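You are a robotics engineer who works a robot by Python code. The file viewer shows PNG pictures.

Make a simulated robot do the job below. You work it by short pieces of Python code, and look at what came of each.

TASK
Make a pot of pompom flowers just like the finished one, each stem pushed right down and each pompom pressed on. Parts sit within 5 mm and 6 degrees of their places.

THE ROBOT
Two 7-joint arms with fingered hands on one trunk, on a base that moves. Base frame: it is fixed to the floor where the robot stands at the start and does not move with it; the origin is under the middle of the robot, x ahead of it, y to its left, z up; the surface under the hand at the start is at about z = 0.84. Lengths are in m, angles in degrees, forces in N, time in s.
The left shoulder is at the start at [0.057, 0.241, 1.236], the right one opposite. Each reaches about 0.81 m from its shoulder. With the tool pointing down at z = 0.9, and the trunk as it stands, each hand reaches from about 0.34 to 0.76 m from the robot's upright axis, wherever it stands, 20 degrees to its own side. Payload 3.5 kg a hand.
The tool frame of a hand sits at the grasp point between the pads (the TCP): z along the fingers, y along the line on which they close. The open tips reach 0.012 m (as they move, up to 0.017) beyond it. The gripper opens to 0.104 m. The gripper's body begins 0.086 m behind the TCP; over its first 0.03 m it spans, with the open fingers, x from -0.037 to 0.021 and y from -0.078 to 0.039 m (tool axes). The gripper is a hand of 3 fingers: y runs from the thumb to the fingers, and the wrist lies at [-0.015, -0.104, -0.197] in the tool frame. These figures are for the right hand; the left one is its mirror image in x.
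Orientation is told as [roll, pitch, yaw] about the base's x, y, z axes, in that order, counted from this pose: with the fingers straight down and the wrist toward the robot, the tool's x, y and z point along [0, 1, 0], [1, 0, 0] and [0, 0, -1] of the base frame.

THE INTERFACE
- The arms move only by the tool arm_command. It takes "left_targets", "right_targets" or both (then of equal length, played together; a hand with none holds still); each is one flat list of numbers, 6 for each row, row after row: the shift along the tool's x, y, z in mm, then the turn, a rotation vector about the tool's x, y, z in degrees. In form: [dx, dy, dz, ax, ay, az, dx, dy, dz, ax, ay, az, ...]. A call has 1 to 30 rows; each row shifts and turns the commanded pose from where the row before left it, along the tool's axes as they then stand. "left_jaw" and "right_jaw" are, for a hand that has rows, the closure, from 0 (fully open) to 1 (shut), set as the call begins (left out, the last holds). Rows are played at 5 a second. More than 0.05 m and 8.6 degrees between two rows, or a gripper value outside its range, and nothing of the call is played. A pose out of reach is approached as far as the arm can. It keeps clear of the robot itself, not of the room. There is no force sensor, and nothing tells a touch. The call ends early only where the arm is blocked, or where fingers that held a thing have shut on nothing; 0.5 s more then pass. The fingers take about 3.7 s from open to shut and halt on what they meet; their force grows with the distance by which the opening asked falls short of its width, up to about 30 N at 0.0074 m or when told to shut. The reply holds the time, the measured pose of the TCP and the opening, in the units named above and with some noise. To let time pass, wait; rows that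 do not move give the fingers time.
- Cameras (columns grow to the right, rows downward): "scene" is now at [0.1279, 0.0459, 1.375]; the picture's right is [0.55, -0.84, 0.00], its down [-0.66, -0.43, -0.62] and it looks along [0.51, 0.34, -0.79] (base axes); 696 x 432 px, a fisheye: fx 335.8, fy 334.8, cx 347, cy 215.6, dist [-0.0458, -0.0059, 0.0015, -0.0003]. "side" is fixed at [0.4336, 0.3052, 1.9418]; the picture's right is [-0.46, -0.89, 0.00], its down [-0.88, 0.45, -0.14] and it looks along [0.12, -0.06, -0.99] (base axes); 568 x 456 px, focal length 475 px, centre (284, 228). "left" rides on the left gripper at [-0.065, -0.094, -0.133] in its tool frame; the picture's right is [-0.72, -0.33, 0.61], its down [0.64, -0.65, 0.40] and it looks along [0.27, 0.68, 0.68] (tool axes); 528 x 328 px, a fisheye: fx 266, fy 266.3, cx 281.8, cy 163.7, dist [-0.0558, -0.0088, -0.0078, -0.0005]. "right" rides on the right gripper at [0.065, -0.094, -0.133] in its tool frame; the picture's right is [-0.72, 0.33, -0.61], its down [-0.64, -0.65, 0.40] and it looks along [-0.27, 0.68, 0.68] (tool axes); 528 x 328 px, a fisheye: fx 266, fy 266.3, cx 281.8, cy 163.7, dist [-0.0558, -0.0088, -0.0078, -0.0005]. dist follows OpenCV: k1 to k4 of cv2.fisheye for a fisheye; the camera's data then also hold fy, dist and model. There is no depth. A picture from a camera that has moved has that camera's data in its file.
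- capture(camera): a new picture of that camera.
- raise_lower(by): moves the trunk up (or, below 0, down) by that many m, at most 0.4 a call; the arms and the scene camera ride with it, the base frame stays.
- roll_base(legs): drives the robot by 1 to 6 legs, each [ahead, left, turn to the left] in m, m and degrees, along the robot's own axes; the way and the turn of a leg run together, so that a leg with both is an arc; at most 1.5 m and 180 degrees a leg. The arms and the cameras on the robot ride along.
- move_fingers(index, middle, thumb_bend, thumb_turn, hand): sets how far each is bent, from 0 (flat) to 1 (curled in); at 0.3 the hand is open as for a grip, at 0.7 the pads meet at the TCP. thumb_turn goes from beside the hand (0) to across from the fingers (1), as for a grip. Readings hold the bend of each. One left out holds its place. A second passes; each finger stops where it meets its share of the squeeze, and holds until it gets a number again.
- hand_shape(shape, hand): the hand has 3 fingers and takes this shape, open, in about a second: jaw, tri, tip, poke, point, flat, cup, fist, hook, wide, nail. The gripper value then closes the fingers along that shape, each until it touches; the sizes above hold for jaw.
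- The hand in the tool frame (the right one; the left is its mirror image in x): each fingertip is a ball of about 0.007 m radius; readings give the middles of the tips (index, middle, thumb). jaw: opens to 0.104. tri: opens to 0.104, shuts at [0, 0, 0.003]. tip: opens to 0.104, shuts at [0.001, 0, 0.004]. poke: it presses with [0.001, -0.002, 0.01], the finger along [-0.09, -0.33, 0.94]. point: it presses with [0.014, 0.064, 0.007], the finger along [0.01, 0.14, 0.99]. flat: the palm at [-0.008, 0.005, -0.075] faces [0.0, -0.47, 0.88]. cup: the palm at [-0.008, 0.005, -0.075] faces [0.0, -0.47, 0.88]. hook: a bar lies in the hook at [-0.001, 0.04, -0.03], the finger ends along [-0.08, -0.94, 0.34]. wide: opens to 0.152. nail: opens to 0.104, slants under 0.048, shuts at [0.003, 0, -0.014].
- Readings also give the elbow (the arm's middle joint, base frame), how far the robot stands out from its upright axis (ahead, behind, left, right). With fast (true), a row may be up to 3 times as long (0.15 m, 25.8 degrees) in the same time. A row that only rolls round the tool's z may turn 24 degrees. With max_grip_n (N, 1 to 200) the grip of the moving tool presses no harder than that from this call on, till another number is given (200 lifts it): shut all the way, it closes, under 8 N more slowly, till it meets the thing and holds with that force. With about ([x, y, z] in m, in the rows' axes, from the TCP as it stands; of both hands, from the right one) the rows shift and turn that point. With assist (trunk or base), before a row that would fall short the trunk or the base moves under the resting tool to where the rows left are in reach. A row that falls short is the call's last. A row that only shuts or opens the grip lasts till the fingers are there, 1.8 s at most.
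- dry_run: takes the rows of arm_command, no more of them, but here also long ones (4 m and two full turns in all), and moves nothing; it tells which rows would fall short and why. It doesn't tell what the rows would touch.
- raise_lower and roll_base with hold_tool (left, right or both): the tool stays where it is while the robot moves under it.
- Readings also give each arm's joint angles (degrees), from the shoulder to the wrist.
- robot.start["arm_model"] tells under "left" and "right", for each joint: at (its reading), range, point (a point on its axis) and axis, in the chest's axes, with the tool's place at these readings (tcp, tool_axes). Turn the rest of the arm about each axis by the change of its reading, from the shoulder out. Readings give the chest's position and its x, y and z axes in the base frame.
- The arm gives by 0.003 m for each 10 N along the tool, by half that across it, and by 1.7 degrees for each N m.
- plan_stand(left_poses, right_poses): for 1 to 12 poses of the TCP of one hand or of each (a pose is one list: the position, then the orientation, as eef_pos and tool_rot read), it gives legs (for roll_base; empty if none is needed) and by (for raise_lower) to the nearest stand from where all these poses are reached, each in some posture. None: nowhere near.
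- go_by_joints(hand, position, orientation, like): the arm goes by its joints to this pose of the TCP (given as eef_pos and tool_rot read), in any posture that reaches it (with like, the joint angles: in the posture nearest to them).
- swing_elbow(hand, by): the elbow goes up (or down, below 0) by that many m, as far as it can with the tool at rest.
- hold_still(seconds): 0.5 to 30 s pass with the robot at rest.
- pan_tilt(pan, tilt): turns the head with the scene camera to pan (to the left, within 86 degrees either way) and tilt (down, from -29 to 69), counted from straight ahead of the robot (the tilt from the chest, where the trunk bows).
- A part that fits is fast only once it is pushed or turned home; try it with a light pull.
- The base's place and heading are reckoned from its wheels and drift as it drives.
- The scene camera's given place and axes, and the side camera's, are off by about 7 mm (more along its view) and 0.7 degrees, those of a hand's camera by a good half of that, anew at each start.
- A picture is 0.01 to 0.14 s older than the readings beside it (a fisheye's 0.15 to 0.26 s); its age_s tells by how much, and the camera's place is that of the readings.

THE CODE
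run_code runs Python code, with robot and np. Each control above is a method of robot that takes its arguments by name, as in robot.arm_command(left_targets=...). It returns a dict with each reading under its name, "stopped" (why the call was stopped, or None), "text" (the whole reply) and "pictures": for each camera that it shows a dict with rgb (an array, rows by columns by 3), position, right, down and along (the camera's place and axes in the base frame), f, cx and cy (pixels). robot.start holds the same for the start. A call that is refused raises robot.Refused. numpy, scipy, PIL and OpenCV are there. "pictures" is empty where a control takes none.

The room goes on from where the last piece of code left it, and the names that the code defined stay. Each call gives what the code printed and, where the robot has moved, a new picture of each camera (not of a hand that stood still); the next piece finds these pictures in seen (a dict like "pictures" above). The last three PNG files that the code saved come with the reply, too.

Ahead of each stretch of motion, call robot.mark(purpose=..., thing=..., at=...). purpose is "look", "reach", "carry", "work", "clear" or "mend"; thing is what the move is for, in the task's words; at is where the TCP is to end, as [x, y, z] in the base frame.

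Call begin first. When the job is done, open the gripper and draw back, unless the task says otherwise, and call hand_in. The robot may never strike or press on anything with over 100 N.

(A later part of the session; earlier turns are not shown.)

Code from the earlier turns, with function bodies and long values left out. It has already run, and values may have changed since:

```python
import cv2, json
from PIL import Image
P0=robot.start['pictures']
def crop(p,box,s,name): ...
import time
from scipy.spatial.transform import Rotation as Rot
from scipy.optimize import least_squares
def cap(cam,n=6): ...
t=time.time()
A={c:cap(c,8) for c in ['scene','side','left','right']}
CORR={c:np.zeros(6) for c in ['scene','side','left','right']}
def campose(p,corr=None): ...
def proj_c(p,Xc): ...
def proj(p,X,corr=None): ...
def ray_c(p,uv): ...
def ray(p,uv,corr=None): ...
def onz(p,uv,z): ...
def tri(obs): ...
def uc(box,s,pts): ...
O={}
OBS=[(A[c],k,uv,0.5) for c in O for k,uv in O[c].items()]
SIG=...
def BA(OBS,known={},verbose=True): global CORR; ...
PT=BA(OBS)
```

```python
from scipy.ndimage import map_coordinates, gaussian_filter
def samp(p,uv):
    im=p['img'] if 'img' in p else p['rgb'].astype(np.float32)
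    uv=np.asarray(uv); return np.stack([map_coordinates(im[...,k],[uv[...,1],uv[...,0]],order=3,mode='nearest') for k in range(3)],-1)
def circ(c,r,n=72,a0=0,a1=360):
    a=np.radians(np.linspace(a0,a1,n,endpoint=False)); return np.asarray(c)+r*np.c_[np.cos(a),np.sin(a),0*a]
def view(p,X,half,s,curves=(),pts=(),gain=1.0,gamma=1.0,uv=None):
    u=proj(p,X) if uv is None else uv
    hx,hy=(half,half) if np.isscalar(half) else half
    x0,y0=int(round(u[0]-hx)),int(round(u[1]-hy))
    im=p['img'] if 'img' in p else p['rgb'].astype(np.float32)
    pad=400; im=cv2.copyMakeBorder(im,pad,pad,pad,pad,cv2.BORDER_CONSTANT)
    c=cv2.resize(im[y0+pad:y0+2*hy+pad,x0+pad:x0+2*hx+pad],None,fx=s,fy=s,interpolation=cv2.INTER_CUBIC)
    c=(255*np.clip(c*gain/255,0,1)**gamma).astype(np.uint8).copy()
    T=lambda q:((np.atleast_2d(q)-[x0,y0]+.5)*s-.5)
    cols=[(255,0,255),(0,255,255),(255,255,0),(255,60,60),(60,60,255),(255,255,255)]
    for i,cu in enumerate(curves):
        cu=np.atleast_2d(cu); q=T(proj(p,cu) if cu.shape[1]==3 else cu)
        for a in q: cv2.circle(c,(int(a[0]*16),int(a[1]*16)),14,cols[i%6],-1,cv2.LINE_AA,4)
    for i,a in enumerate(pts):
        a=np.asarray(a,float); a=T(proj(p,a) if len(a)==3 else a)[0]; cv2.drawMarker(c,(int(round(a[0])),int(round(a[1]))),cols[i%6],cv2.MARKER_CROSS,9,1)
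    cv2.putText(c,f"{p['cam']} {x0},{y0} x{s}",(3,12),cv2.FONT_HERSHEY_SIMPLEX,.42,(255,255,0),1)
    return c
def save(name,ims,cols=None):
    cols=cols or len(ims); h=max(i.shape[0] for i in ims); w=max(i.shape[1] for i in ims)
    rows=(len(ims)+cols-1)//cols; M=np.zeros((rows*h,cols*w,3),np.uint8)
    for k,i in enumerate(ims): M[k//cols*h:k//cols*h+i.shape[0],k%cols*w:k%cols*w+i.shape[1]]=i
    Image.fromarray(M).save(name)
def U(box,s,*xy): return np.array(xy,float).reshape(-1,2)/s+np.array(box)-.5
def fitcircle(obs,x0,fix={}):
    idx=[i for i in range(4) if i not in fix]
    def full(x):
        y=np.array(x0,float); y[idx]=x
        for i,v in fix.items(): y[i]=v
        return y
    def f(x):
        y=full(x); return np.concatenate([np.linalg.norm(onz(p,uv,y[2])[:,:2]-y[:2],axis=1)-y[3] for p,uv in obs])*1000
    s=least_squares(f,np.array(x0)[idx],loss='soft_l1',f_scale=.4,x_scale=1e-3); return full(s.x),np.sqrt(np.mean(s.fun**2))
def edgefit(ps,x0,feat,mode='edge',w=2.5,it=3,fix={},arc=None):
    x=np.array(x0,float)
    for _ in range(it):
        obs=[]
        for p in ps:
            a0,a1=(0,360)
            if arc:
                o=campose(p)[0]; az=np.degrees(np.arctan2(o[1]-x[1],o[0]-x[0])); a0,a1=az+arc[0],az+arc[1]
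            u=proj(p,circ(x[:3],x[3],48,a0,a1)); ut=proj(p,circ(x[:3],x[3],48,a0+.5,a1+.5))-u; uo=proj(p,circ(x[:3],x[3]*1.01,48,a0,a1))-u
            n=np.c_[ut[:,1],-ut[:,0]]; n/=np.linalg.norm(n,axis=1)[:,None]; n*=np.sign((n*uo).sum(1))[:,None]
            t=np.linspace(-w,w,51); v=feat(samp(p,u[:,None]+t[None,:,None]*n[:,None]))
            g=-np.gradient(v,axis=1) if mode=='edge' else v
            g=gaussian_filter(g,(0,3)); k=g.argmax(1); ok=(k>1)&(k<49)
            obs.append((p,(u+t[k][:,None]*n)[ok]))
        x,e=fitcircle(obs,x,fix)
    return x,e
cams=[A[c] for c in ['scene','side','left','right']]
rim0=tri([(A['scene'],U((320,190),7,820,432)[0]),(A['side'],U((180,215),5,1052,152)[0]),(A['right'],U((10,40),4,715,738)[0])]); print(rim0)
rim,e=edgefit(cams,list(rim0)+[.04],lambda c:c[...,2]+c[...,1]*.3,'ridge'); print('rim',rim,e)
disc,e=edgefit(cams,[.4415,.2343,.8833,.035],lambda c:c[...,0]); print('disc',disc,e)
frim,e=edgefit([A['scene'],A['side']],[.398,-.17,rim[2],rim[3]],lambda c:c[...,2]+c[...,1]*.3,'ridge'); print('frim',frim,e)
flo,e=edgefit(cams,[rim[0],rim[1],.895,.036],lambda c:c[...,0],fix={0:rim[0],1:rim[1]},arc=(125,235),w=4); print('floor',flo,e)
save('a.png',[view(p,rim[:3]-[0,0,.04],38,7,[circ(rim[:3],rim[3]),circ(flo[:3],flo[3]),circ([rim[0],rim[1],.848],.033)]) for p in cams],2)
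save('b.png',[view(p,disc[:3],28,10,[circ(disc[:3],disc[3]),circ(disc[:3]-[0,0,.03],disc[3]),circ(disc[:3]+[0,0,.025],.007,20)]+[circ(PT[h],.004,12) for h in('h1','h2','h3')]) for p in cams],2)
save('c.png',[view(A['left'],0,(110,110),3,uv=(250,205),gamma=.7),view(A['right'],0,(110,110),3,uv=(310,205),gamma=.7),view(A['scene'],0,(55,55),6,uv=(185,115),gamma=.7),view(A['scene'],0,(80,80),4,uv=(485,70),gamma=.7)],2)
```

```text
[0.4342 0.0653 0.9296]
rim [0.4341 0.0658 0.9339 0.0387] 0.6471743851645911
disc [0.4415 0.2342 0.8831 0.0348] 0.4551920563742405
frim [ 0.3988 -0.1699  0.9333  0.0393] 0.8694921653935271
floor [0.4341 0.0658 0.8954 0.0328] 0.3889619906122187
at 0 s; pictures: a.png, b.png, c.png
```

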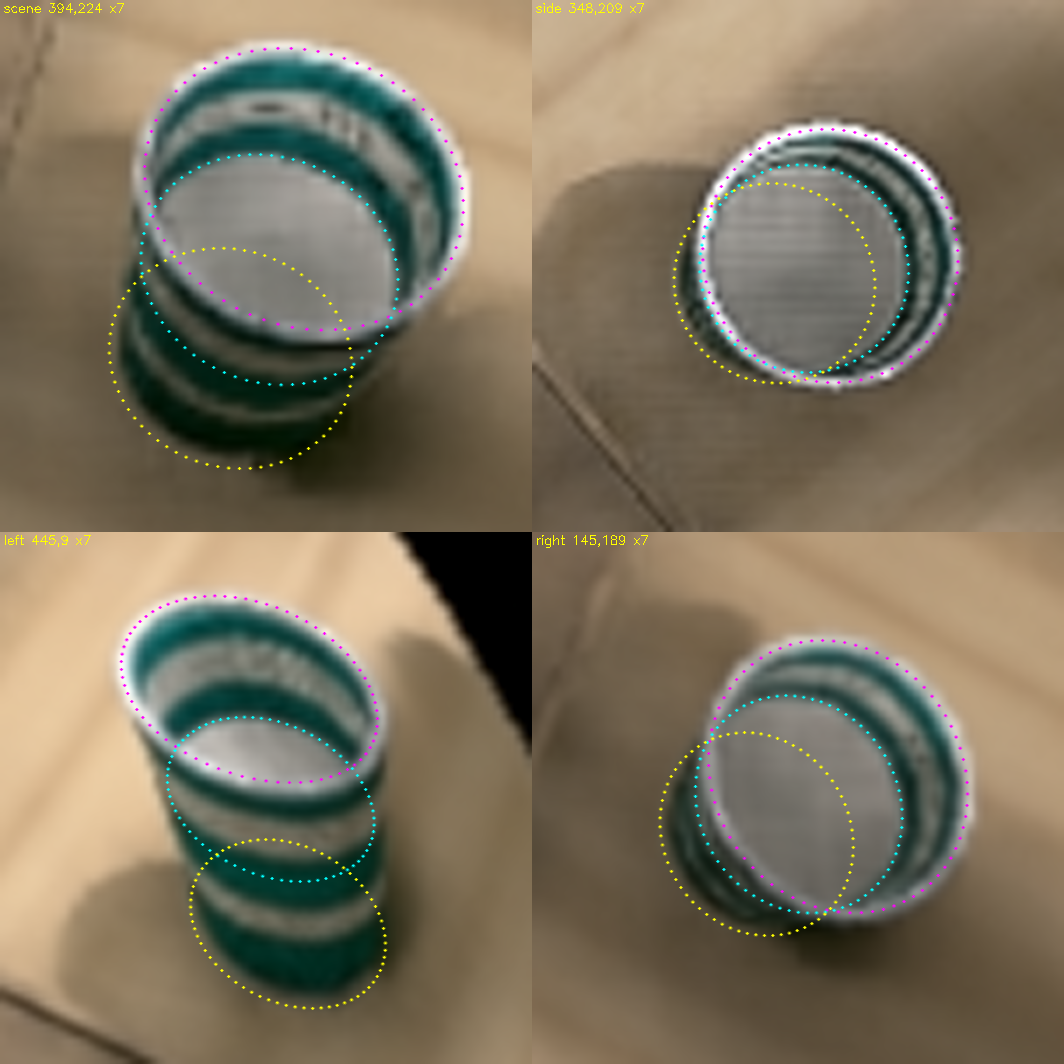

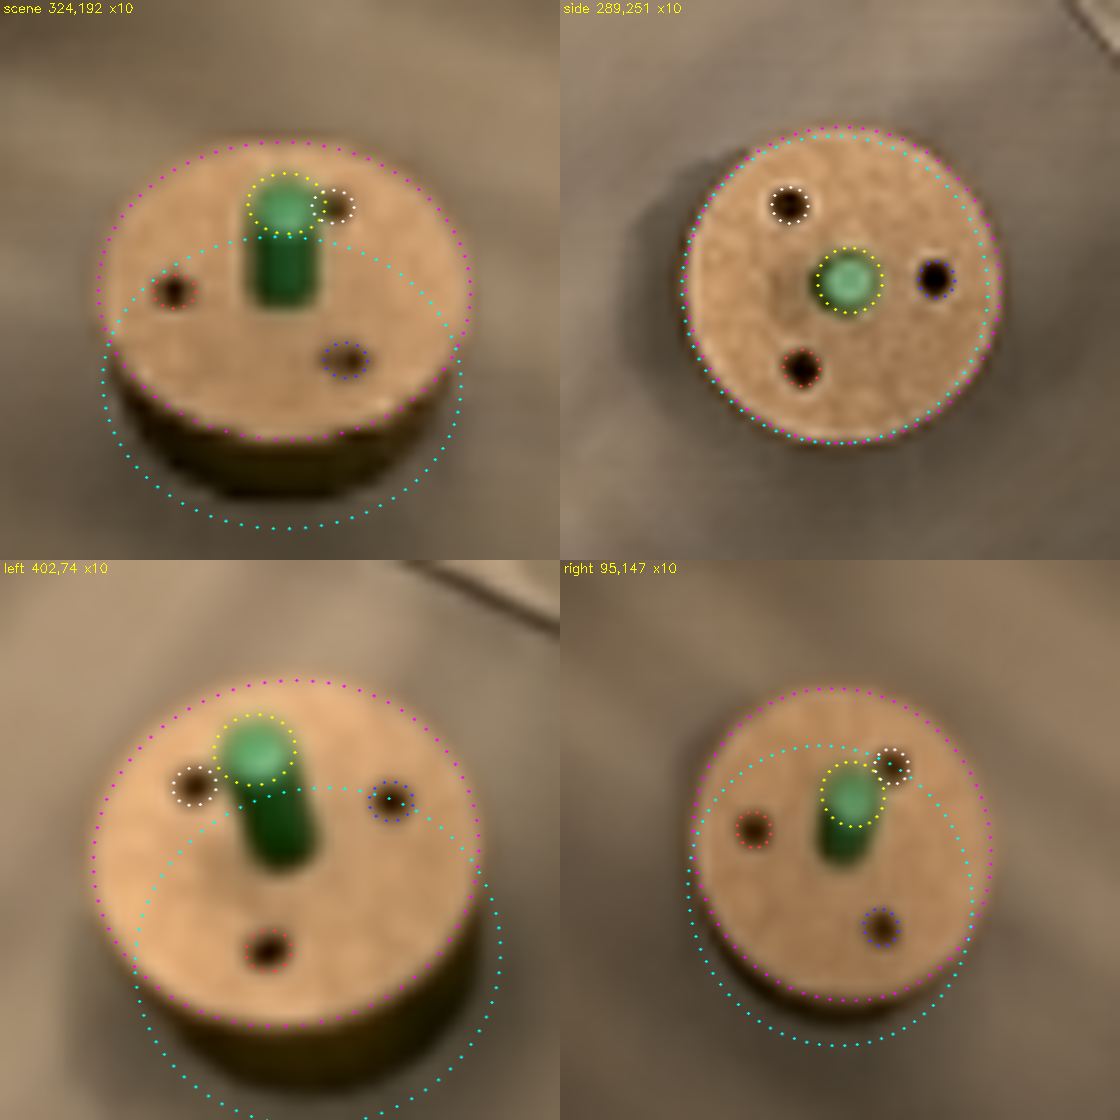

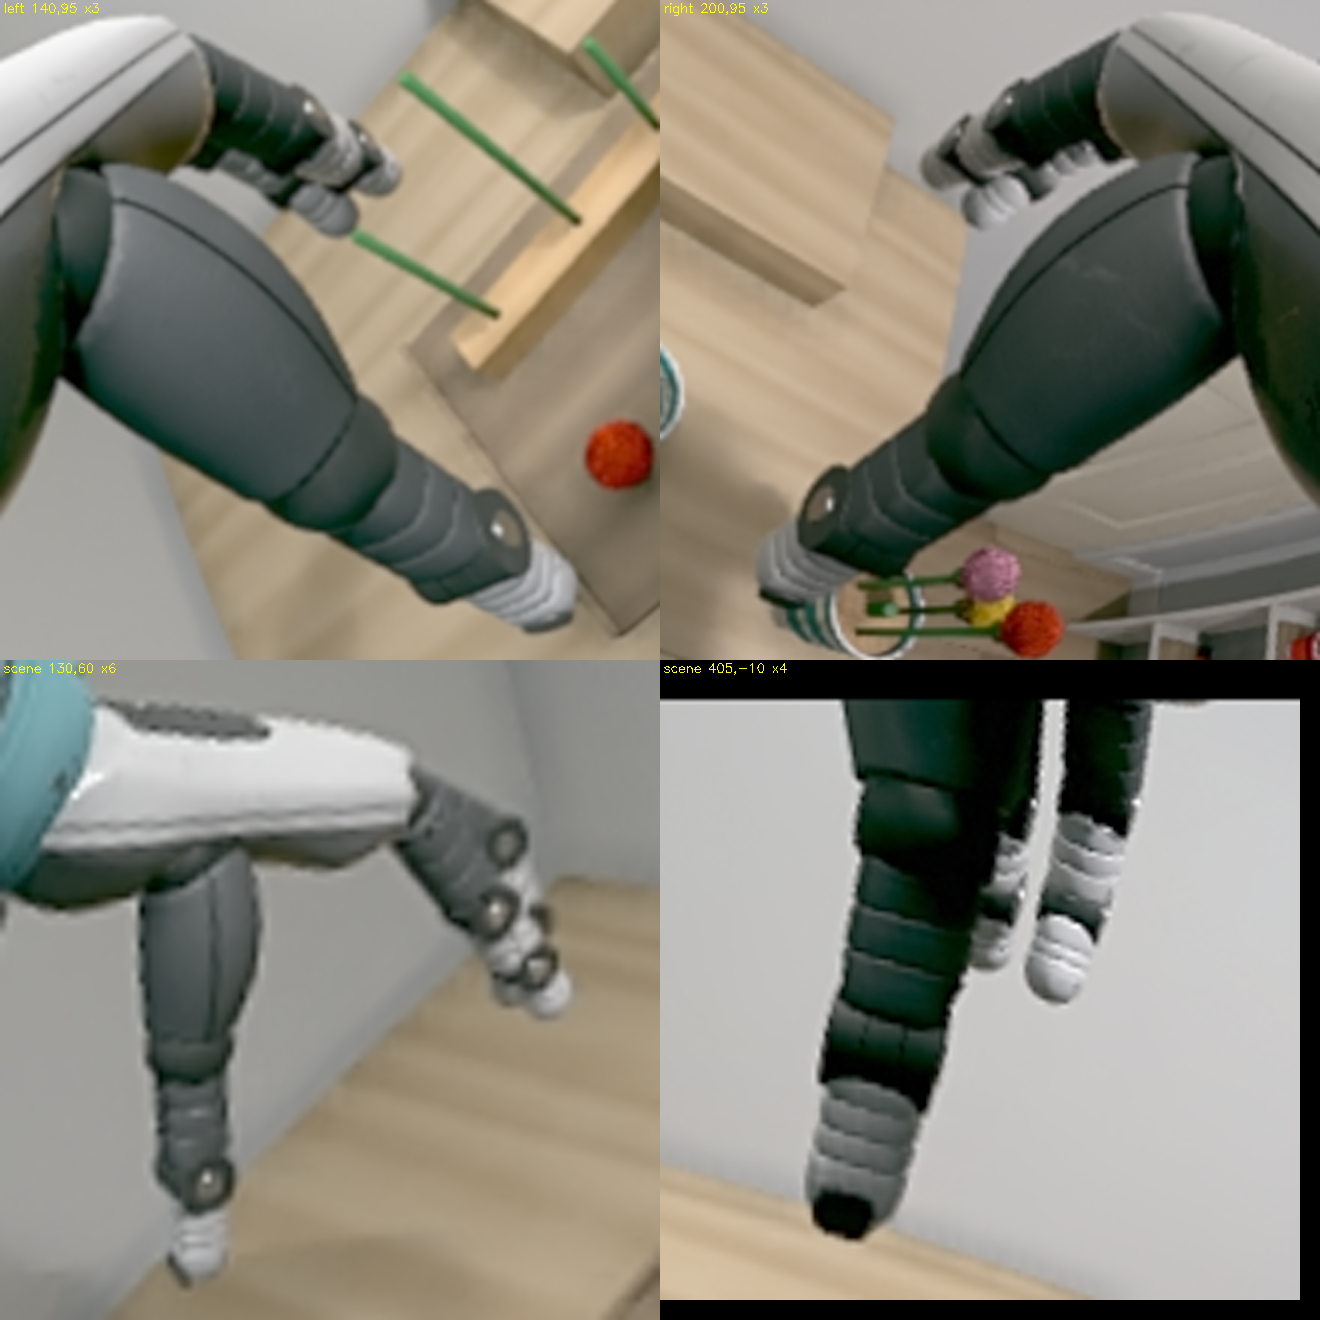

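```python
R0=np.array([[0,1,0],[1,0,0],[0,0,-1.]]).T
def Rof(rpy): return Rot.from_euler('xyz',rpy,degrees=True).as_matrix()@R0
def rpy(R): return Rot.from_matrix(R@R0.T).as_euler('xyz',degrees=True)
S=robot.start
def tips(r,h): return np.array(r[h+'_eef_pos'])+np.array(r[h+'_fingertips'])@Rof(r[h+'_tool_rot']).T
def ball(p,X,r,n=24):
    o=campose(p)[0]; d=X-o; d=d/np.linalg.norm(d); a=np.cross(d,[.1,.2,1]); a/=np.linalg.norm(a); b=np.cross(d,a); t=np.linspace(0,2*np.pi,n,endpoint=False)
    return X+r*(np.outer(np.cos(t),a)+np.outer(np.sin(t),b))
TL,TR=tips(S,'left'),tips(S,'right')
def vb(p,T,half,s): return view(p,T.mean(0),half,s,[ball(p,t,.007) for t in T],gamma=.7)
save('a.png',[vb(A['scene'],TL,45,5),vb(A['scene'],TR,56,4),vb(A['side'],TL,32,7),vb(A['side'],TR,32,7),vb(A['left'],TL,112,2),vb(A['right'],TR,112,2)],3)
AM=S['arm_model']
def FK(h,q,r=S):
    m=AM[h]; R=np.eye(3); t=np.zeros(3); pts=[];ax=[]
    for i in range(7):
        a=np.array(m['axis'][i]); a=a/np.linalg.norm(a); p=np.array(m['point'][i])
        pts.append(R@p+t); ax.append(R@a)
        Ri=Rot.from_rotvec(a*np.radians(q[i]-m['at'][i])).as_matrix()
        t=t+R@(p-Ri@p); R=R@Ri
    C=np.array(r['chest axes']).T; c=np.array(r['chest position'])
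    return c+C@(R@np.array(m['tcp'])+t), C@R@np.array(m['tool_axes']).T, c+np.array(pts)@C.T, np.array(ax)@C.T
def IK(h,q,p,R,r=S):
    q=np.array(q,float)
    for i in range(60):
        x,Rx,pts,ax=FK(h,q,r); e=np.r_[p-x,Rot.from_matrix(R@Rx.T).as_rotvec()]
        if np.linalg.norm(e)<1e-5: break
        J=np.r_[np.cross(ax,x-pts).T,ax.T]; dq=J.T@np.linalg.solve(J@J.T+1e-5*np.eye(6),e)
        q+=np.degrees(dq)*min(1,.1/np.abs(dq).max())
    return q
for h in('left','right'):
    x,R,pts,_=FK(h,S[h+'_joint angles']); print(h,x,rpy(R),pts[3],pts[5])
    p=A[h]; Rt=Rof(S[h+'_tool_rot']); print(' cam in tool',Rt.T@(p['position']-S[h+'_eef_pos']),R.T@(p['position']-x)); print(R.T@np.c_[p['right'],p['down'],p['along']])
from scipy.interpolate import CubicSpline, PchipInterpolator
from scipy.spatial.transform import Slerp
CMD={h:(np.array(S[h+'_eef_pos']),Rof([0,0,0])) for h in('left','right')}
def path(start,wps,n=None,v=.03,w=6.5,blend=.03):
    # wps: list of (pos,R); rounded corners, eased speed
    P=np.array([start[0]]+[np.array(a[0],float) for a in wps]); Rs=Rot.from_matrix([start[1]]+[a[1] for a in wps])
    seg=np.maximum(np.maximum(np.linalg.norm(np.diff(P,axis=0),axis=1)/v,np.degrees((Rs[:-1].inv()*Rs[1:]).magnitude())/w),1e-4)
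    s=np.r_[0,np.cumsum(seg)]; rv=(Rs*Rs[0].inv()).as_rotvec(); Y=np.c_[P,rv]
    n=n or max(2,int(np.ceil(s[-1]*1.4))+1)
    t=np.linspace(0,1,400); vel=np.minimum(1,np.minimum(t,1-t)/.28); vel=np.sin(vel*np.pi/2)**1.5; cs=np.cumsum(vel); cs/=cs[-1]
    lin=lambda u:np.array([np.interp(u,s,Y[:,k]) for k in range(6)])
    out=[]
    for u in np.interp(np.arange(1,n+1)/n,t,cs)*s[-1]:
        y=lin(u)
        for i in range(1,len(s)-1):
            b=min(blend/v,seg[i-1]*.5,seg[i]*.5)
            if abs(u-s[i])<b:
                k=(u-s[i]+b)/(2*b); y=(1-k)**2*lin(s[i]-b)+2*k*(1-k)*Y[i]+k*k*lin(s[i]+b)
        out.append((y[:3],(Rot.from_rotvec(y[3:])*Rs[0]).as_matrix()))
    return out
def rows(start,poses):
    p,R=start; o=[]
    for q,Q in poses:
        o+=list(R.T@(q-p)*1000)+list(np.degrees(Rot.from_matrix(R.T@Q).as_rotvec())); p,R=q,Q
    return [float(round(a,4)) for a in o]
CAMT={h:(np.array([-.065 if h=='left' else .065,-.094,-.133]),R0.T@np.c_[A[h]['right'],A[h]['down'],A[h]['along']]) for h in('left','right')}
def fakecam(h,p,R):
    q=dict(A[h]); q['position']=p+R@CAMT[h][0]; q['right'],q['down'],q['along']=(R@CAMT[h][1]).T; return q
def sd(a,b,x):
    t=np.clip((x-a)@(b-a)/((b-a)@(b-a)),0,1); return np.linalg.norm(a+t*(b-a)-x)
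def clear(h,q,obst,r=S):
    x,R,pts,_=FK(h,q,r); T=lambda v:x+R@np.array(v)
    caps=[(pts[1],pts[3],.06),(pts[3],pts[5],.055),(pts[5],T([0,-.04,-.11]),.045),(T([0,-.04,-.11]),T([0,.06,-.03]),.028),(T([0,.06,-.03]),T([0,.06,.004]),.02),(T([0,-.02,-.08]),T([0,-.06,.003]),.018),(pts[5],T(CAMT[h][0]),.03)]
    return min(sd(a,b,o)-rr-.018 for a,b,rr in caps for o in obst)
for tgt,o in [((.53,-.12,1.13),(0,0,65)),((.53,-.13,1.15),(0,-15,55)),((.53,-.12,1.16),(20,-10,55)),((.50,-.13,1.17),(20,-15,45)),((.47,-.13,1.18),(20,-20,35))]:
    ps=path(CMD['right'],[(tgt,Rof(o))]); q=S['right_joint angles']; cl=[]
    for p,R in ps: q=IK('right',q,p,R); cl.append(clear('right',q,[PT['Fred'],PT['Fpink']]))
    fc=fakecam('right',*ps[-1]); print(tgt,o,len(ps),'q',q.round(),'elb',FK('right',q)[2][3],'clear',round(min(cl),3),'cam',fc['position'],proj(fc,np.array([[.434,.066,.92],[.434,.066,1.0],[.434,.066,1.1]])).round().tolist())
```

```text
left [0.3012 0.4372 1.1012] [ 0.0263 -0.0116 -0.0434] [0.01   0.5053 1.0968] [0.1967 0.4523 1.2985]
 cam in tool [-0.0626 -0.0962 -0.1325] [-0.0645 -0.0956 -0.1324]
[[-0.7207  0.6396  0.2674]
 [-0.3262 -0.6532  0.6833]
 [ 0.6117  0.4052  0.6794]]
right [0.3404 0.067  1.2761] [ 0.036   0.0661 -0.0569] [ 0.3032 -0.2125  1.4105] [0.2361 0.0519 1.4734]
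 cam in tool [ 0.0658 -0.0945 -0.1326] [ 0.0651 -0.0941 -0.1331]
[[-0.7187 -0.6419 -0.2674]
 [ 0.3276 -0.6517  0.6841]
 [-0.6133  0.4041  0.6787]]
(0.53, -0.12, 1.13) (0, 0, 65) 16 q [  93.   38.  -68.   90.  -84.   74. -194.] elb [ 0.3113 -0.4055  1.233 ] clear 0.071 cam [ 0.4314 -0.1777  1.263 ] [[147.0, 119.0], [161.0, 86.0], [190.0, 30.0]]
(0.53, -0.13, 1.15) (0, -15, 55) 16 q [  90.   50.  -68.  103.  -87.   56. -183.] elb [ 0.2712 -0.4548  1.2255] clear 0.069 cam [ 0.4049 -0.1953  1.2541] [[99.0, 155.0], [111.0, 119.0], [139.0, 59.0]]
(0.53, -0.12, 1.16) (20, -10, 55) 15 q [  86.   40.  -57.   83.  -73.   73. -189.] elb [ 0.3034 -0.4149  1.2081] clear 0.079 cam [ 0.4495 -0.2078  1.2887] [[145.0, 203.0], [145.0, 170.0], [148.0, 114.0]]
(0.5, -0.13, 1.17) (20, -15, 45) 14 q [  84.   52.  -58.  103.  -77.   60. -174.] elb [ 0.2608 -0.4633  1.2078] clear 0.061 cam [ 0.3978 -0.2101  1.2879] [[136.0, 219.0], [137.0, 186.0], [141.0, 130.0]]
(0.47, -0.13, 1.18) (20, -20, 35) 13 q [  86.   62.  -62.  120.  -89.   49. -153.] elb [ 0.2215 -0.4947  1.2198] clear 0.043 cam [ 0.3475 -0.1968  1.2862] [[128.0, 238.0], [129.0, 205.0], [135.0, 148.0]]
at 0 s; pictures: a.png
```

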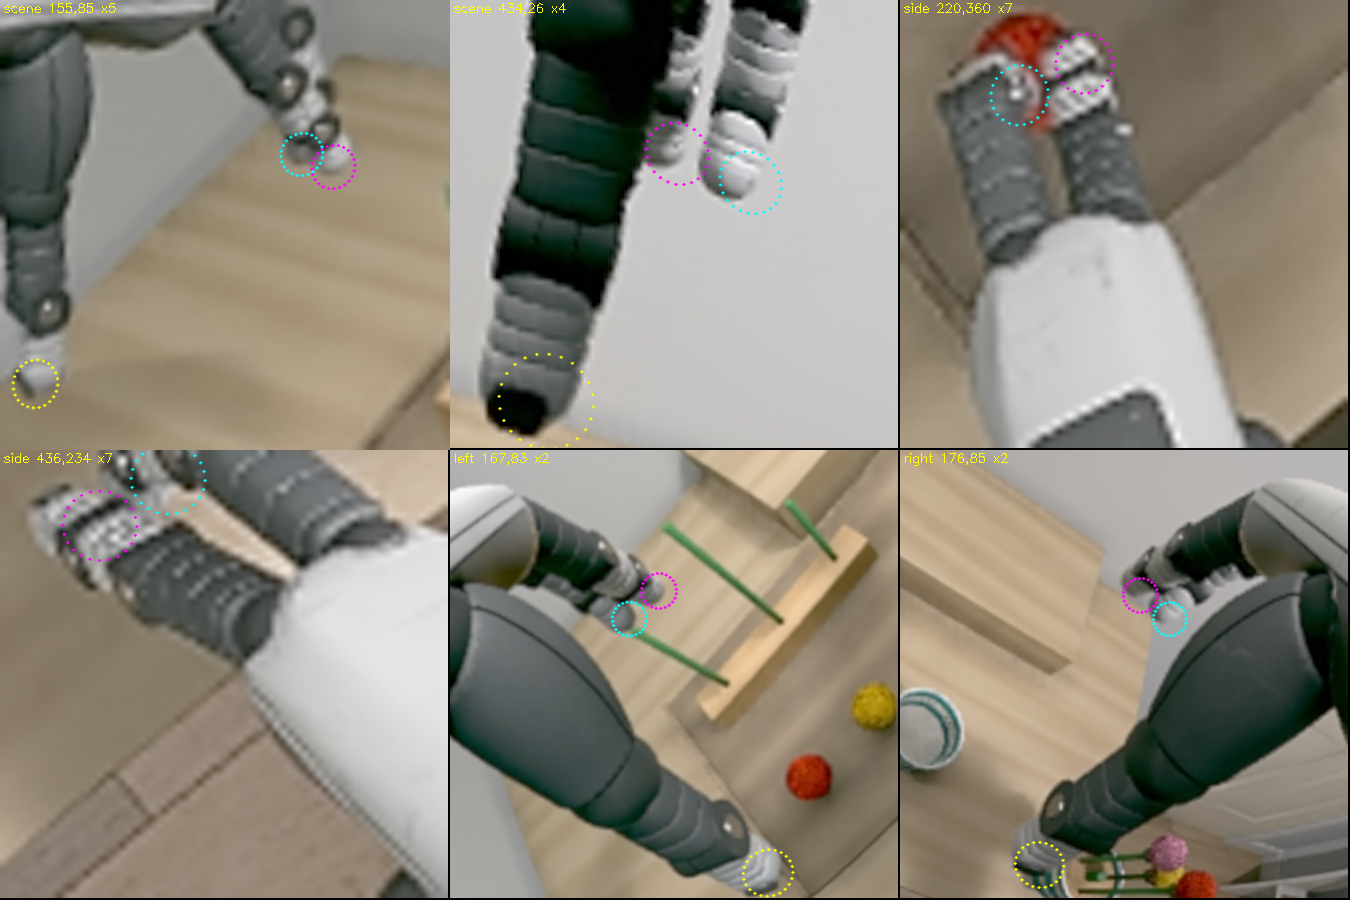

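```python
nomR=np.array([[.006,.059,.003],[-.011,.059,.004],[0,-.06,.002]]); nomL=nomR*[-1,1,1]
KN={}
def tcp_from_cam(p):
    h=p['cam']; R=np.c_[p['right'],p['down'],p['along']]@CAMT[h][1].T; return p['position']-R@CAMT[h][0],R
for h,nom in(('left',nomL),('right',nomR)):
    x,R=tcp_from_cam(A[h])
    for i,k in enumerate('imt'): KN[h+k]=x+R@nom[i]
OBS+= [(A['scene'],'left'+k,u,1.5) for k,u in zip('imt',U((155,85),5,331,156,300,148,38,374))]
OBS+= [(A['scene'],'right'+k,u,2.5) for k,u in zip('imt',U((434,26),4,210,138,279,170,80,387))]
OBS+= [(A['left'],'left'+k,u,2.) for k,u in zip('imt',U((140,95),3,377,172,331,211,541,596))]
OBS+= [(A['right'],'right'+k,u,2.) for k,u in zip('imt',U((200,95),3,284,172,327,206,133,570))]
PT=BA(OBS,KN)
for tgt,o in [((.53,-.14,1.15),(0,0,35)),((.54,-.15,1.16),(15,0,35)),((.55,-.15,1.16),(25,0,30)),((.53,-.17,1.17),(30,0,25)),((.52,-.16,1.18),(30,-10,25)),((.50,-.17,1.19),(35,-10,20)),((.53,-.17,1.18),(40,0,10))]:
    ps=path(CMD['right'],[(tgt,Rof(o))]); q=S['right_joint angles']; cl=[]
    for p,R in ps: q=IK('right',q,p,R); cl.append(clear('right',q,[PT['Fred'],PT['Fpink']]))
    fc=fakecam('right',*ps[-1]); print(tgt,o,len(ps),'q',q.round(),'elb',FK('right',q)[2][3],'clear',round(min(cl),3),'cam',fc['position'],proj(fc,np.array([[.434,.066,.92],[.434,.066,1.0],[.434,.066,1.1]])).round().tolist())
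ps=path(CMD['right'],[((.53,-.17,1.17),Rof((30,0,25)))])
print(robot.dry_run(right_targets=rows(CMD['right'],ps))['text'])
q=S['left_joint angles']; st=CMD['left']
for tgt,y in [((.44,.234,.9),0),((.434,.066,1.0),-76),((.434,.066,.93),-76),((.485,.364,.96),-10),((.441,.046,1.03),-76),((.457,.5,.99),-10),((.36,.409,.88),0),((.441,.046,1.03),-60),((.347,.477,.88),0),((.413,.07,1.12),-76)]:
    for p,R in path(st,[(tgt,Rof((0,0,y)))]): q=IK('left',q,p,R)
    st=(p,R); print(tgt,y,q.round(),FK('left',q)[2][3])
```

```text
scene [  2.7128   5.5631 -19.6002] [-0.6075  0.2314  0.0234]
side [-4.8028 -2.1737 -3.4379] [-0.0223 -0.3249 -0.1717]
left [ 3.3285  1.6449 -1.2432] [-0.1175  0.0985 -0.1747]
right [-1.7888  2.9513 -7.6051] [-0.1718 -0.0258  0.3334]
Mt [0.4545 0.5004 0.9965] [('scene', 0.14), ('side', 0.08), ('right', 0.13)]
Mb [0.4536 0.4996 0.8804] [('scene', 0.4), ('side', 0.24), ('left', 0.1), ('right', 0.37)]
Lt [0.4686 0.4319 1.0314] [('scene', 0.36), ('side', 0.38), ('left', 0.25), ('right', 0.45)]
Lb [0.4686 0.4321 0.8786] [('scene', 0.18), ('side', 0.18), ('left', 0.14), ('right', 0.22)]
St [0.4825 0.3634 0.9622] [('scene', 0.18), ('side', 0.31), ('left', 0.2), ('right', 0.34)]
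Sb [0.4828 0.3634 0.8779] [('scene', 0.34), ('left', 0.22), ('right', 0.11)]
red [0.3425 0.4778 0.8755] [('scene', 0.14), ('left', 0.19), ('right', 0.18)]
yel [0.3566 0.4089 0.8766] [('scene', 0.27), ('side', 0.07), ('left', 0.14), ('right', 0.13)]
pink [0.3704 0.3405 0.876 ] [('scene', 0.41), ('side', 0.25), ('left', 0.2), ('right', 0.15)]
h1 [0.4261 0.2489 0.8774] [('scene', 0.13), ('side', 0.08), ('left', 0.18), ('right', 0.15)]
h2 [0.4297 0.213  0.8783] [('scene', 0.34), ('side', 0.3), ('left', 0.15), ('right', 0.29)]
h3 [0.4594 0.2345 0.8779] [('scene', 0.11), ('side', 0.18), ('left', 0.12), ('right', 0.09)]
knob [0.4383 0.2323 0.9028] [('scene', 0.18), ('side', 0.18), ('left', 0.5), ('right', 0.23)]
mat1 [0.3497 0.123  0.845 ] [('scene', 0.18), ('side', 0.68), ('left', 0.18), ('right', 0.71)]
r1 [0.434  0.5267 0.8784] [('scene', 0.21), ('side', 0.05), ('left', 0.36), ('right', 0.54)]
r2 [0.4625 0.5332 0.8771] [('scene', 0.51), ('side', 0.14), ('left', 0.21), ('right', 0.82)]
r3 [0.503  0.337  0.8784] [('scene', 0.38), ('side', 0.19), ('left', 0.03), ('right', 0.58)]
r4 [0.4748 0.3314 0.8775] [('scene', 0.58), ('side', 0.09), ('left', 0.34), ('right', 0.51)]
b1 [0.5545 0.374  0.8978] [('scene', 0.65), ('side', 0.35), ('left', 0.72), ('right', 0.2)]
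b2 [0.7488 0.4097 0.901 ] [('scene', 0.39), ('left', 0.29), ('right', 0.44)]
Fpink [ 0.4079 -0.16    1.0563] [('scene', 0.28), ('side', 0.15), ('right', 0.17)]
Fred [ 0.3733 -0.1727  1.0924] [('scene', 0.07), ('side', 0.05), ('right', 0.04)]
Fknob [ 0.3942 -0.1765  0.9433] [('scene', 0.2), ('side', 0.07), ('right', 0.19)]
Fhp [ 0.4084 -0.1611  0.9177] [('scene', 0.12), ('side', 0.03), ('right', 0.18)]
Fhr [ 0.3741 -0.1739  0.9184] [('scene', 0.12), ('side', 0.12), ('right', 0.02)]
lefti [0.3586 0.4317 1.0975] [('scene', 0.24), ('left', 0.84)]
leftm [0.3586 0.4487 1.0965] [('scene', 0.43), ('left', 2.72)]
leftt [0.2396 0.4377 1.0985] [('scene', 0.7), ('left', 0.79)]
righti [0.3995 0.0731 1.2733] [('scene', 1.15), ('right', 1.57)]
rightm [0.3995 0.0561 1.2723] [('scene', 1.34), ('right', 0.98)]
rightt [0.2805 0.0671 1.2743] [('scene', 0.53), ('right', 1.32)]
(0.53, -0.14, 1.15) (0, 0, 35) 16 q [  99.   43.  -74.  101.  -99.   74. -155.] elb [ 0.2956 -0.4262  1.2589] clear 0.076 cam [ 0.4157 -0.1407  1.283 ] [[87.0, 134.0], [88.0, 102.0], [96.0, 44.0]]
(0.54, -0.15, 1.16) (15, 0, 35) 16 q [  94.   44.  -65.   91.  -86.   74. -163.] elb [ 0.2941 -0.4295  1.2386] clear 0.085 cam [ 0.4467 -0.1807  1.3053] [[107.0, 175.0], [100.0, 145.0], [92.0, 93.0]]
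(0.55, -0.15, 1.16) (25, 0, 30) 17 q [  90.   44.  -62.   86.  -82.   72. -161.] elb [ 0.2932 -0.4304  1.2256] clear 0.091 cam [ 0.4672 -0.1947  1.308 ] [[115.0, 210.0], [102.0, 183.0], [83.0, 134.0]]
(0.53, -0.17, 1.17) (30, 0, 25) 16 q [  88.   50.  -60.   93.  -80.   70. -154.] elb [ 0.2688 -0.4569  1.2208] clear 0.082 cam [ 0.4491 -0.219   1.3177] [[126.0, 220.0], [112.0, 194.0], [91.0, 148.0]]
(0.52, -0.16, 1.18) (30, -10, 25) 16 q [  85.   56.  -59.  103.  -82.   59. -153.] elb [ 0.2456 -0.477   1.2151] clear 0.078 cam [ 0.4172 -0.2192  1.3091] [[122.0, 243.0], [110.0, 214.0], [94.0, 163.0]]
(0.5, -0.17, 1.19) (35, -10, 20) 15 q [  83.   62.  -57.  109.  -81.   56. -146.] elb [ 0.2206 -0.4949  1.2149] clear 0.074 cam [ 0.397  -0.232   1.3177] [[135.0, 256.0], [122.0, 228.0], [104.0, 180.0]]
(0.53, -0.17, 1.18) (40, 0, 10) 16 q [  85.   57.  -59.  102.  -85.   61. -134.] elb [ 0.2431 -0.4791  1.2159] clear 0.089 cam [ 0.4436 -0.2215  1.3237] [[138.0, 274.0], [117.0, 253.0], [85.0, 215.0]]
every row is in reach
right fingertips at the last pose, as now bent (base frame): [[0.579, -0.139, 1.17], [0.586, -0.151, 1.16], [0.475, -0.193, 1.168]]
(0.44, 0.234, 0.9) 0 [ 23.  45. -33. 127.  22. -83.  48.] [0.1463 0.4442 1.0304]
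(0.434, 0.066, 1.0) -76 [ 55.  30. -45. 111.  71. -83. -14.] [0.2757 0.3748 1.0749]
(0.434, 0.066, 0.93) -76 [ 48.  31. -49. 108.  66. -75. -20.] [0.2513 0.3768 1.0477]
(0.485, 0.364, 0.96) -10 [ 27.  65. -22. 112.  56. -65.  21.] [0.1315 0.51   1.1196]
(0.441, 0.046, 1.03) -76 [ 60.  26. -46. 109.  72. -86. -11.] [0.2966 0.3548 1.0899]
(0.457, 0.5, 0.99) -10 [  6.  95. -13.  99.  95. -39.  -3.] [0.0851 0.5414 1.2543]
(0.36, 0.409, 0.88) 0 [ 17.  97. -52. 126.  22. -32.  76.] [0.0718 0.5425 1.2522]
(0.441, 0.046, 1.03) -60 [ 63.  30. -52. 116.  64. -82.  10.] [0.2956 0.3708 1.1023]
(0.347, 0.477, 0.88) 0 [ 24. 103. -64. 117.  24. -16.  73.] [0.0559 0.54   1.2803]
(0.413, 0.07, 1.12) -76 [-16. 185.   9. 115.  59.  42.  69.] [0.1958 0.2071 1.5033]
at 0 s; pictures: scene, side
```

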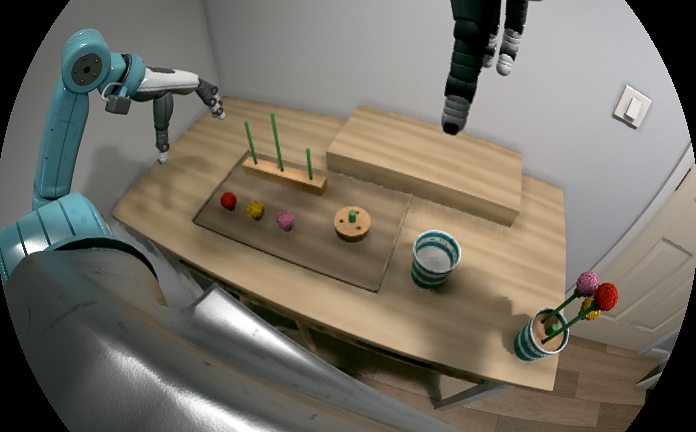

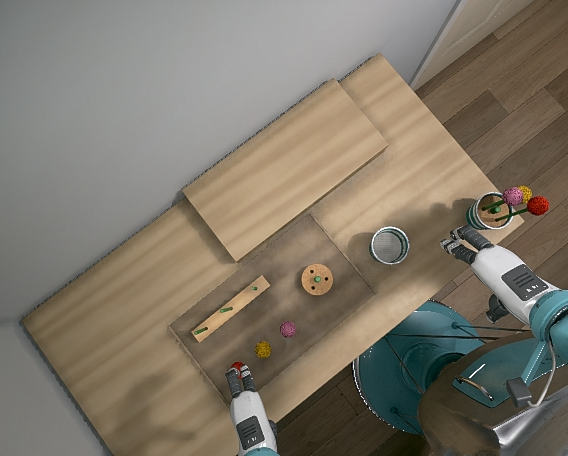

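```python
CMD['left']=(np.array([.3005,.4372,1.101]),Rof([0,0,0])); CMD['right']=(np.array([.3405,.067,1.2762]),Rof([0,0,0]))
LOG=[]
def report(r,hs=('left',)):
    print('t',r['clock'],'stopped',r['stopped'],'base',r['robot x, y, heading'],'chest',r['chest position'])
    for h in hs:
        x,R,_,_=FK(h,r[h+'_joint angles'],r)
        print(h,'cmd',CMD[h][0],rpy(CMD[h][1]).round(2),'| read',r[h+'_eef_pos'],r[h+'_tool_rot'],'| fk',x,rpy(R).round(2))
        if h in r['pictures']:
            p=r['pictures'][h]; p['cam']=h; x,R=tcp_from_cam(p); print('   from cam',x,rpy(R).round(2))
        print('   open',r[h+'_opening'],'bend',r[h+'_bend'],'tips',r[h+'_fingertips'],'q',r[h+'_joint angles'],'elbow',r[h+'_elbow'])
def play(poses,h='left',jaw=None,**kw):
    global last
    a={h+'_targets':rows(CMD[h],poses)}
    if jaw is not None: a[h+'_jaw']=float(jaw)
    r=robot.arm_command(**a,**kw); CMD[h]=poses[-1]; last=r; LOG.append((CMD[h],r))
    for c,p in r['pictures'].items(): p['cam']=c
    report(r,(h,))
    if r['stopped']: print(r['text'])
    return r
def go(wps,jaw=None,n=None,v=.03,w=6.5,blend=.03,**kw): return play(path(CMD['left'],wps,n,v,w,blend),jaw=jaw,**kw)
tg=np.array([.4383,.2303,.945])
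pl=path(CMD['left'],[((.43,.24,.99),Rof((0,0,0))),(tg,Rof((0,0,0)))],n=17); pr=path(CMD['right'],[((.53,-.15,1.16),Rof((12,-6,36)))],n=17)
print(robot.dry_run(left_targets=rows(CMD['left'],pl),right_targets=rows(CMD['right'],pr))['text'])
robot.mark(purpose='reach',thing='cork disc for the pot',at=[.438,.230,.897])
r=robot.arm_command(left_targets=rows(CMD['left'],pl),right_targets=rows(CMD['right'],pr),left_jaw=.65)
CMD['left']=pl[-1]; CMD['right']=pr[-1]; last=r; report(r,('left','right')); print(r['text'])
```

```text
every row is in reach
left fingertips at the last pose, as now bent (base frame): [[0.497, 0.224, 0.943], [0.498, 0.241, 0.942], [0.38, 0.231, 0.944]]
right fingertips at the last pose, as now bent (base frame): [[0.572, -0.11, 1.164], [0.583, -0.123, 1.16], [0.482, -0.184, 1.152]]
t 3.9 stopped None base [-0.0007, 0.0023, -0.1] chest [0.0373, -0.0001, 1.2386]
left cmd [0.4383 0.2303 0.945 ] [0. 0. 0.] | read [0.4385, 0.2305, 0.9459] [0.0, 0.0, 0.0] | fk [0.4385 0.2308 0.9464] [0.01 0.05 0.04]
   open 0.037 bend [0.56, 0.56, 0.56, 1.0] tips [[-0.0057, 0.0253, 0.0043], [0.0101, 0.0252, 0.0041], [-0.0001, -0.0264, 0.0036]] q [-56.6, 131.8, 35.1, 131.3, 35.2, -54.1, 105.6] elbow [0.2576, 0.4545, 1.3113]
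right cmd [ 0.53 -0.15  1.16] [12. -6. 36.] | read [0.5297, -0.1493, 1.1595] [12.1, -6.0, 35.8] | fk [ 0.5297 -0.1499  1.1605] [12.09 -5.77 35.75]
   open 0.1037 bend [0.3, 0.3, 0.3, 0.97] tips [[0.0059, 0.0572, 0.004], [-0.0112, 0.0591, 0.0045], [0.0003, -0.0591, 0.0021]] q [96.7, 49.6, -71.7, 99.5, -87.0, 64.3, -161.6] elbow [0.2743, -0.4495, 1.2471]
clock: 3.9
left_eef_pos: [0.4385, 0.2305, 0.9459]
left_tool_rot: [0.0, 0.0, 0.0]
left_opening: 0.037
left_shape: jaw
left_bend: [0.56, 0.56, 0.56, 1.0]
left_fingertips: [[-0.0057, 0.0253, 0.0043], [0.0101, 0.0252, 0.0041], [-0.0001, -0.0264, 0.0036]]
left_joint angles: [-56.6, 131.8, 35.1, 131.3, 35.2, -54.1, 105.6]
left_elbow: [0.2576, 0.4545, 1.3113]
right_eef_pos: [0.5297, -0.1493, 1.1595]
right_tool_rot: [12.1, -6.0, 35.8]
right_opening: 0.1037
right_shape: jaw
right_bend: [0.3, 0.3, 0.3, 0.97]
right_fingertips: [[0.0059, 0.0572, 0.004], [-0.0112, 0.0591, 0.0045], [0.0003, -0.0591, 0.0021]]
right_joint angles: [96.7, 49.6, -71.7, 99.5, -87.0, 64.3, -161.6]
right_elbow: [0.2743, -0.4495, 1.2471]
left joints allow a turn about the tool's z of: [130.0, -50.0]
right joints allow a turn about the tool's z of: [160.0, 0.0]
trunk travel left (down, up): [-0.332, 0.422]
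robot x, y, heading: [-0.0007, 0.0023, -0.1]
stands out: [0.604, 0.24, 0.528, 0.525]
chest position: [0.0373, -0.0001, 1.2386]
chest axes: [[0.9946, 0.0, -0.1034], [0.0, 1.0, 0.0], [0.1034, 0.0, 0.9946]]
head pan, tilt: [33.3, 52.0]
at 4 s; pictures: scene, right, left, side
```

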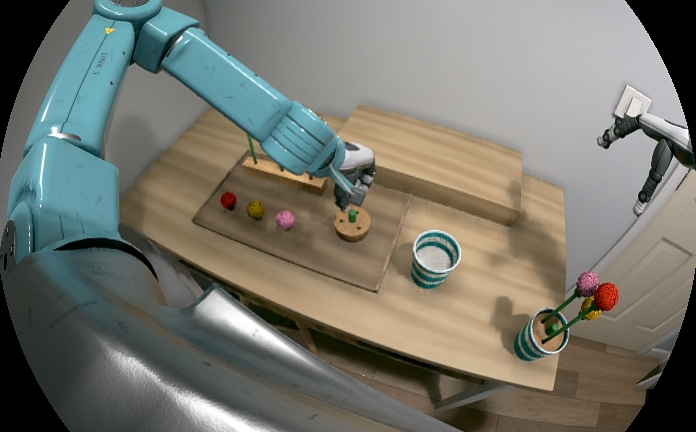

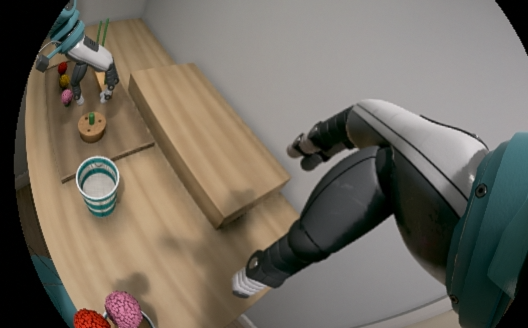

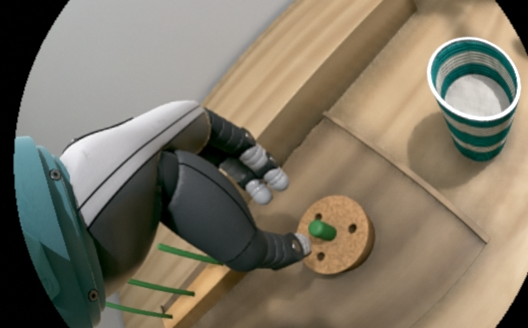

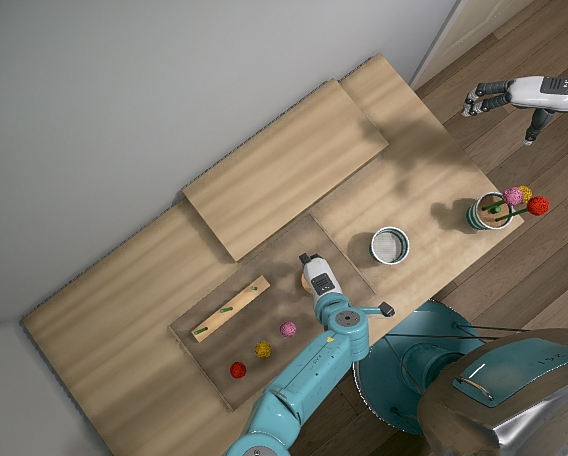

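```python
print(r['pictures'].keys())
B={c:cap(c,5) for c in ['scene','side','left','right']}
for h in('left','right'):
    x,R=tcp_from_cam(B[h]); print(h,x,rpy(R),B[h]['std'])
print(B['scene']['position'],B['scene']['along'])
ks=['h1','h2','h3','knob','mat1','St','Lt','Mt','Lb','Mb']
save('a.png',[view(B['left'],PT['knob'],50,6,pts=[PT[k] for k in ks]),view(B['left'],0,50,6,pts=[PT[k] for k in ks],uv=(150,278),gamma=.7),view(B['left'],0,50,6,pts=[PT[k] for k in ks],uv=(475,230)),view(B['left'],0,50,6,uv=(475,82))],2)
ks=['h1','h2','h3','knob','mat1','Lt','Mt','red','yel','pink','b1','b2','Fpink']
save('b.png',[view(B['right'],0,(90,95),6,pts=[PT[k] for k in ks],uv=(120,105))])
```

```text
dict_keys([])
left [0.4378 0.2304 0.9465] [ 0.1078  0.005  -0.0281] [0. 0. 0.]
right [ 0.5309 -0.15    1.159 ] [12.0171 -5.9085 35.6401] [0. 0. 0.]
[0.128  0.0459 1.3743] [ 0.5144  0.3375 -0.7883]
at 4 s; pictures: a.png, b.png
```

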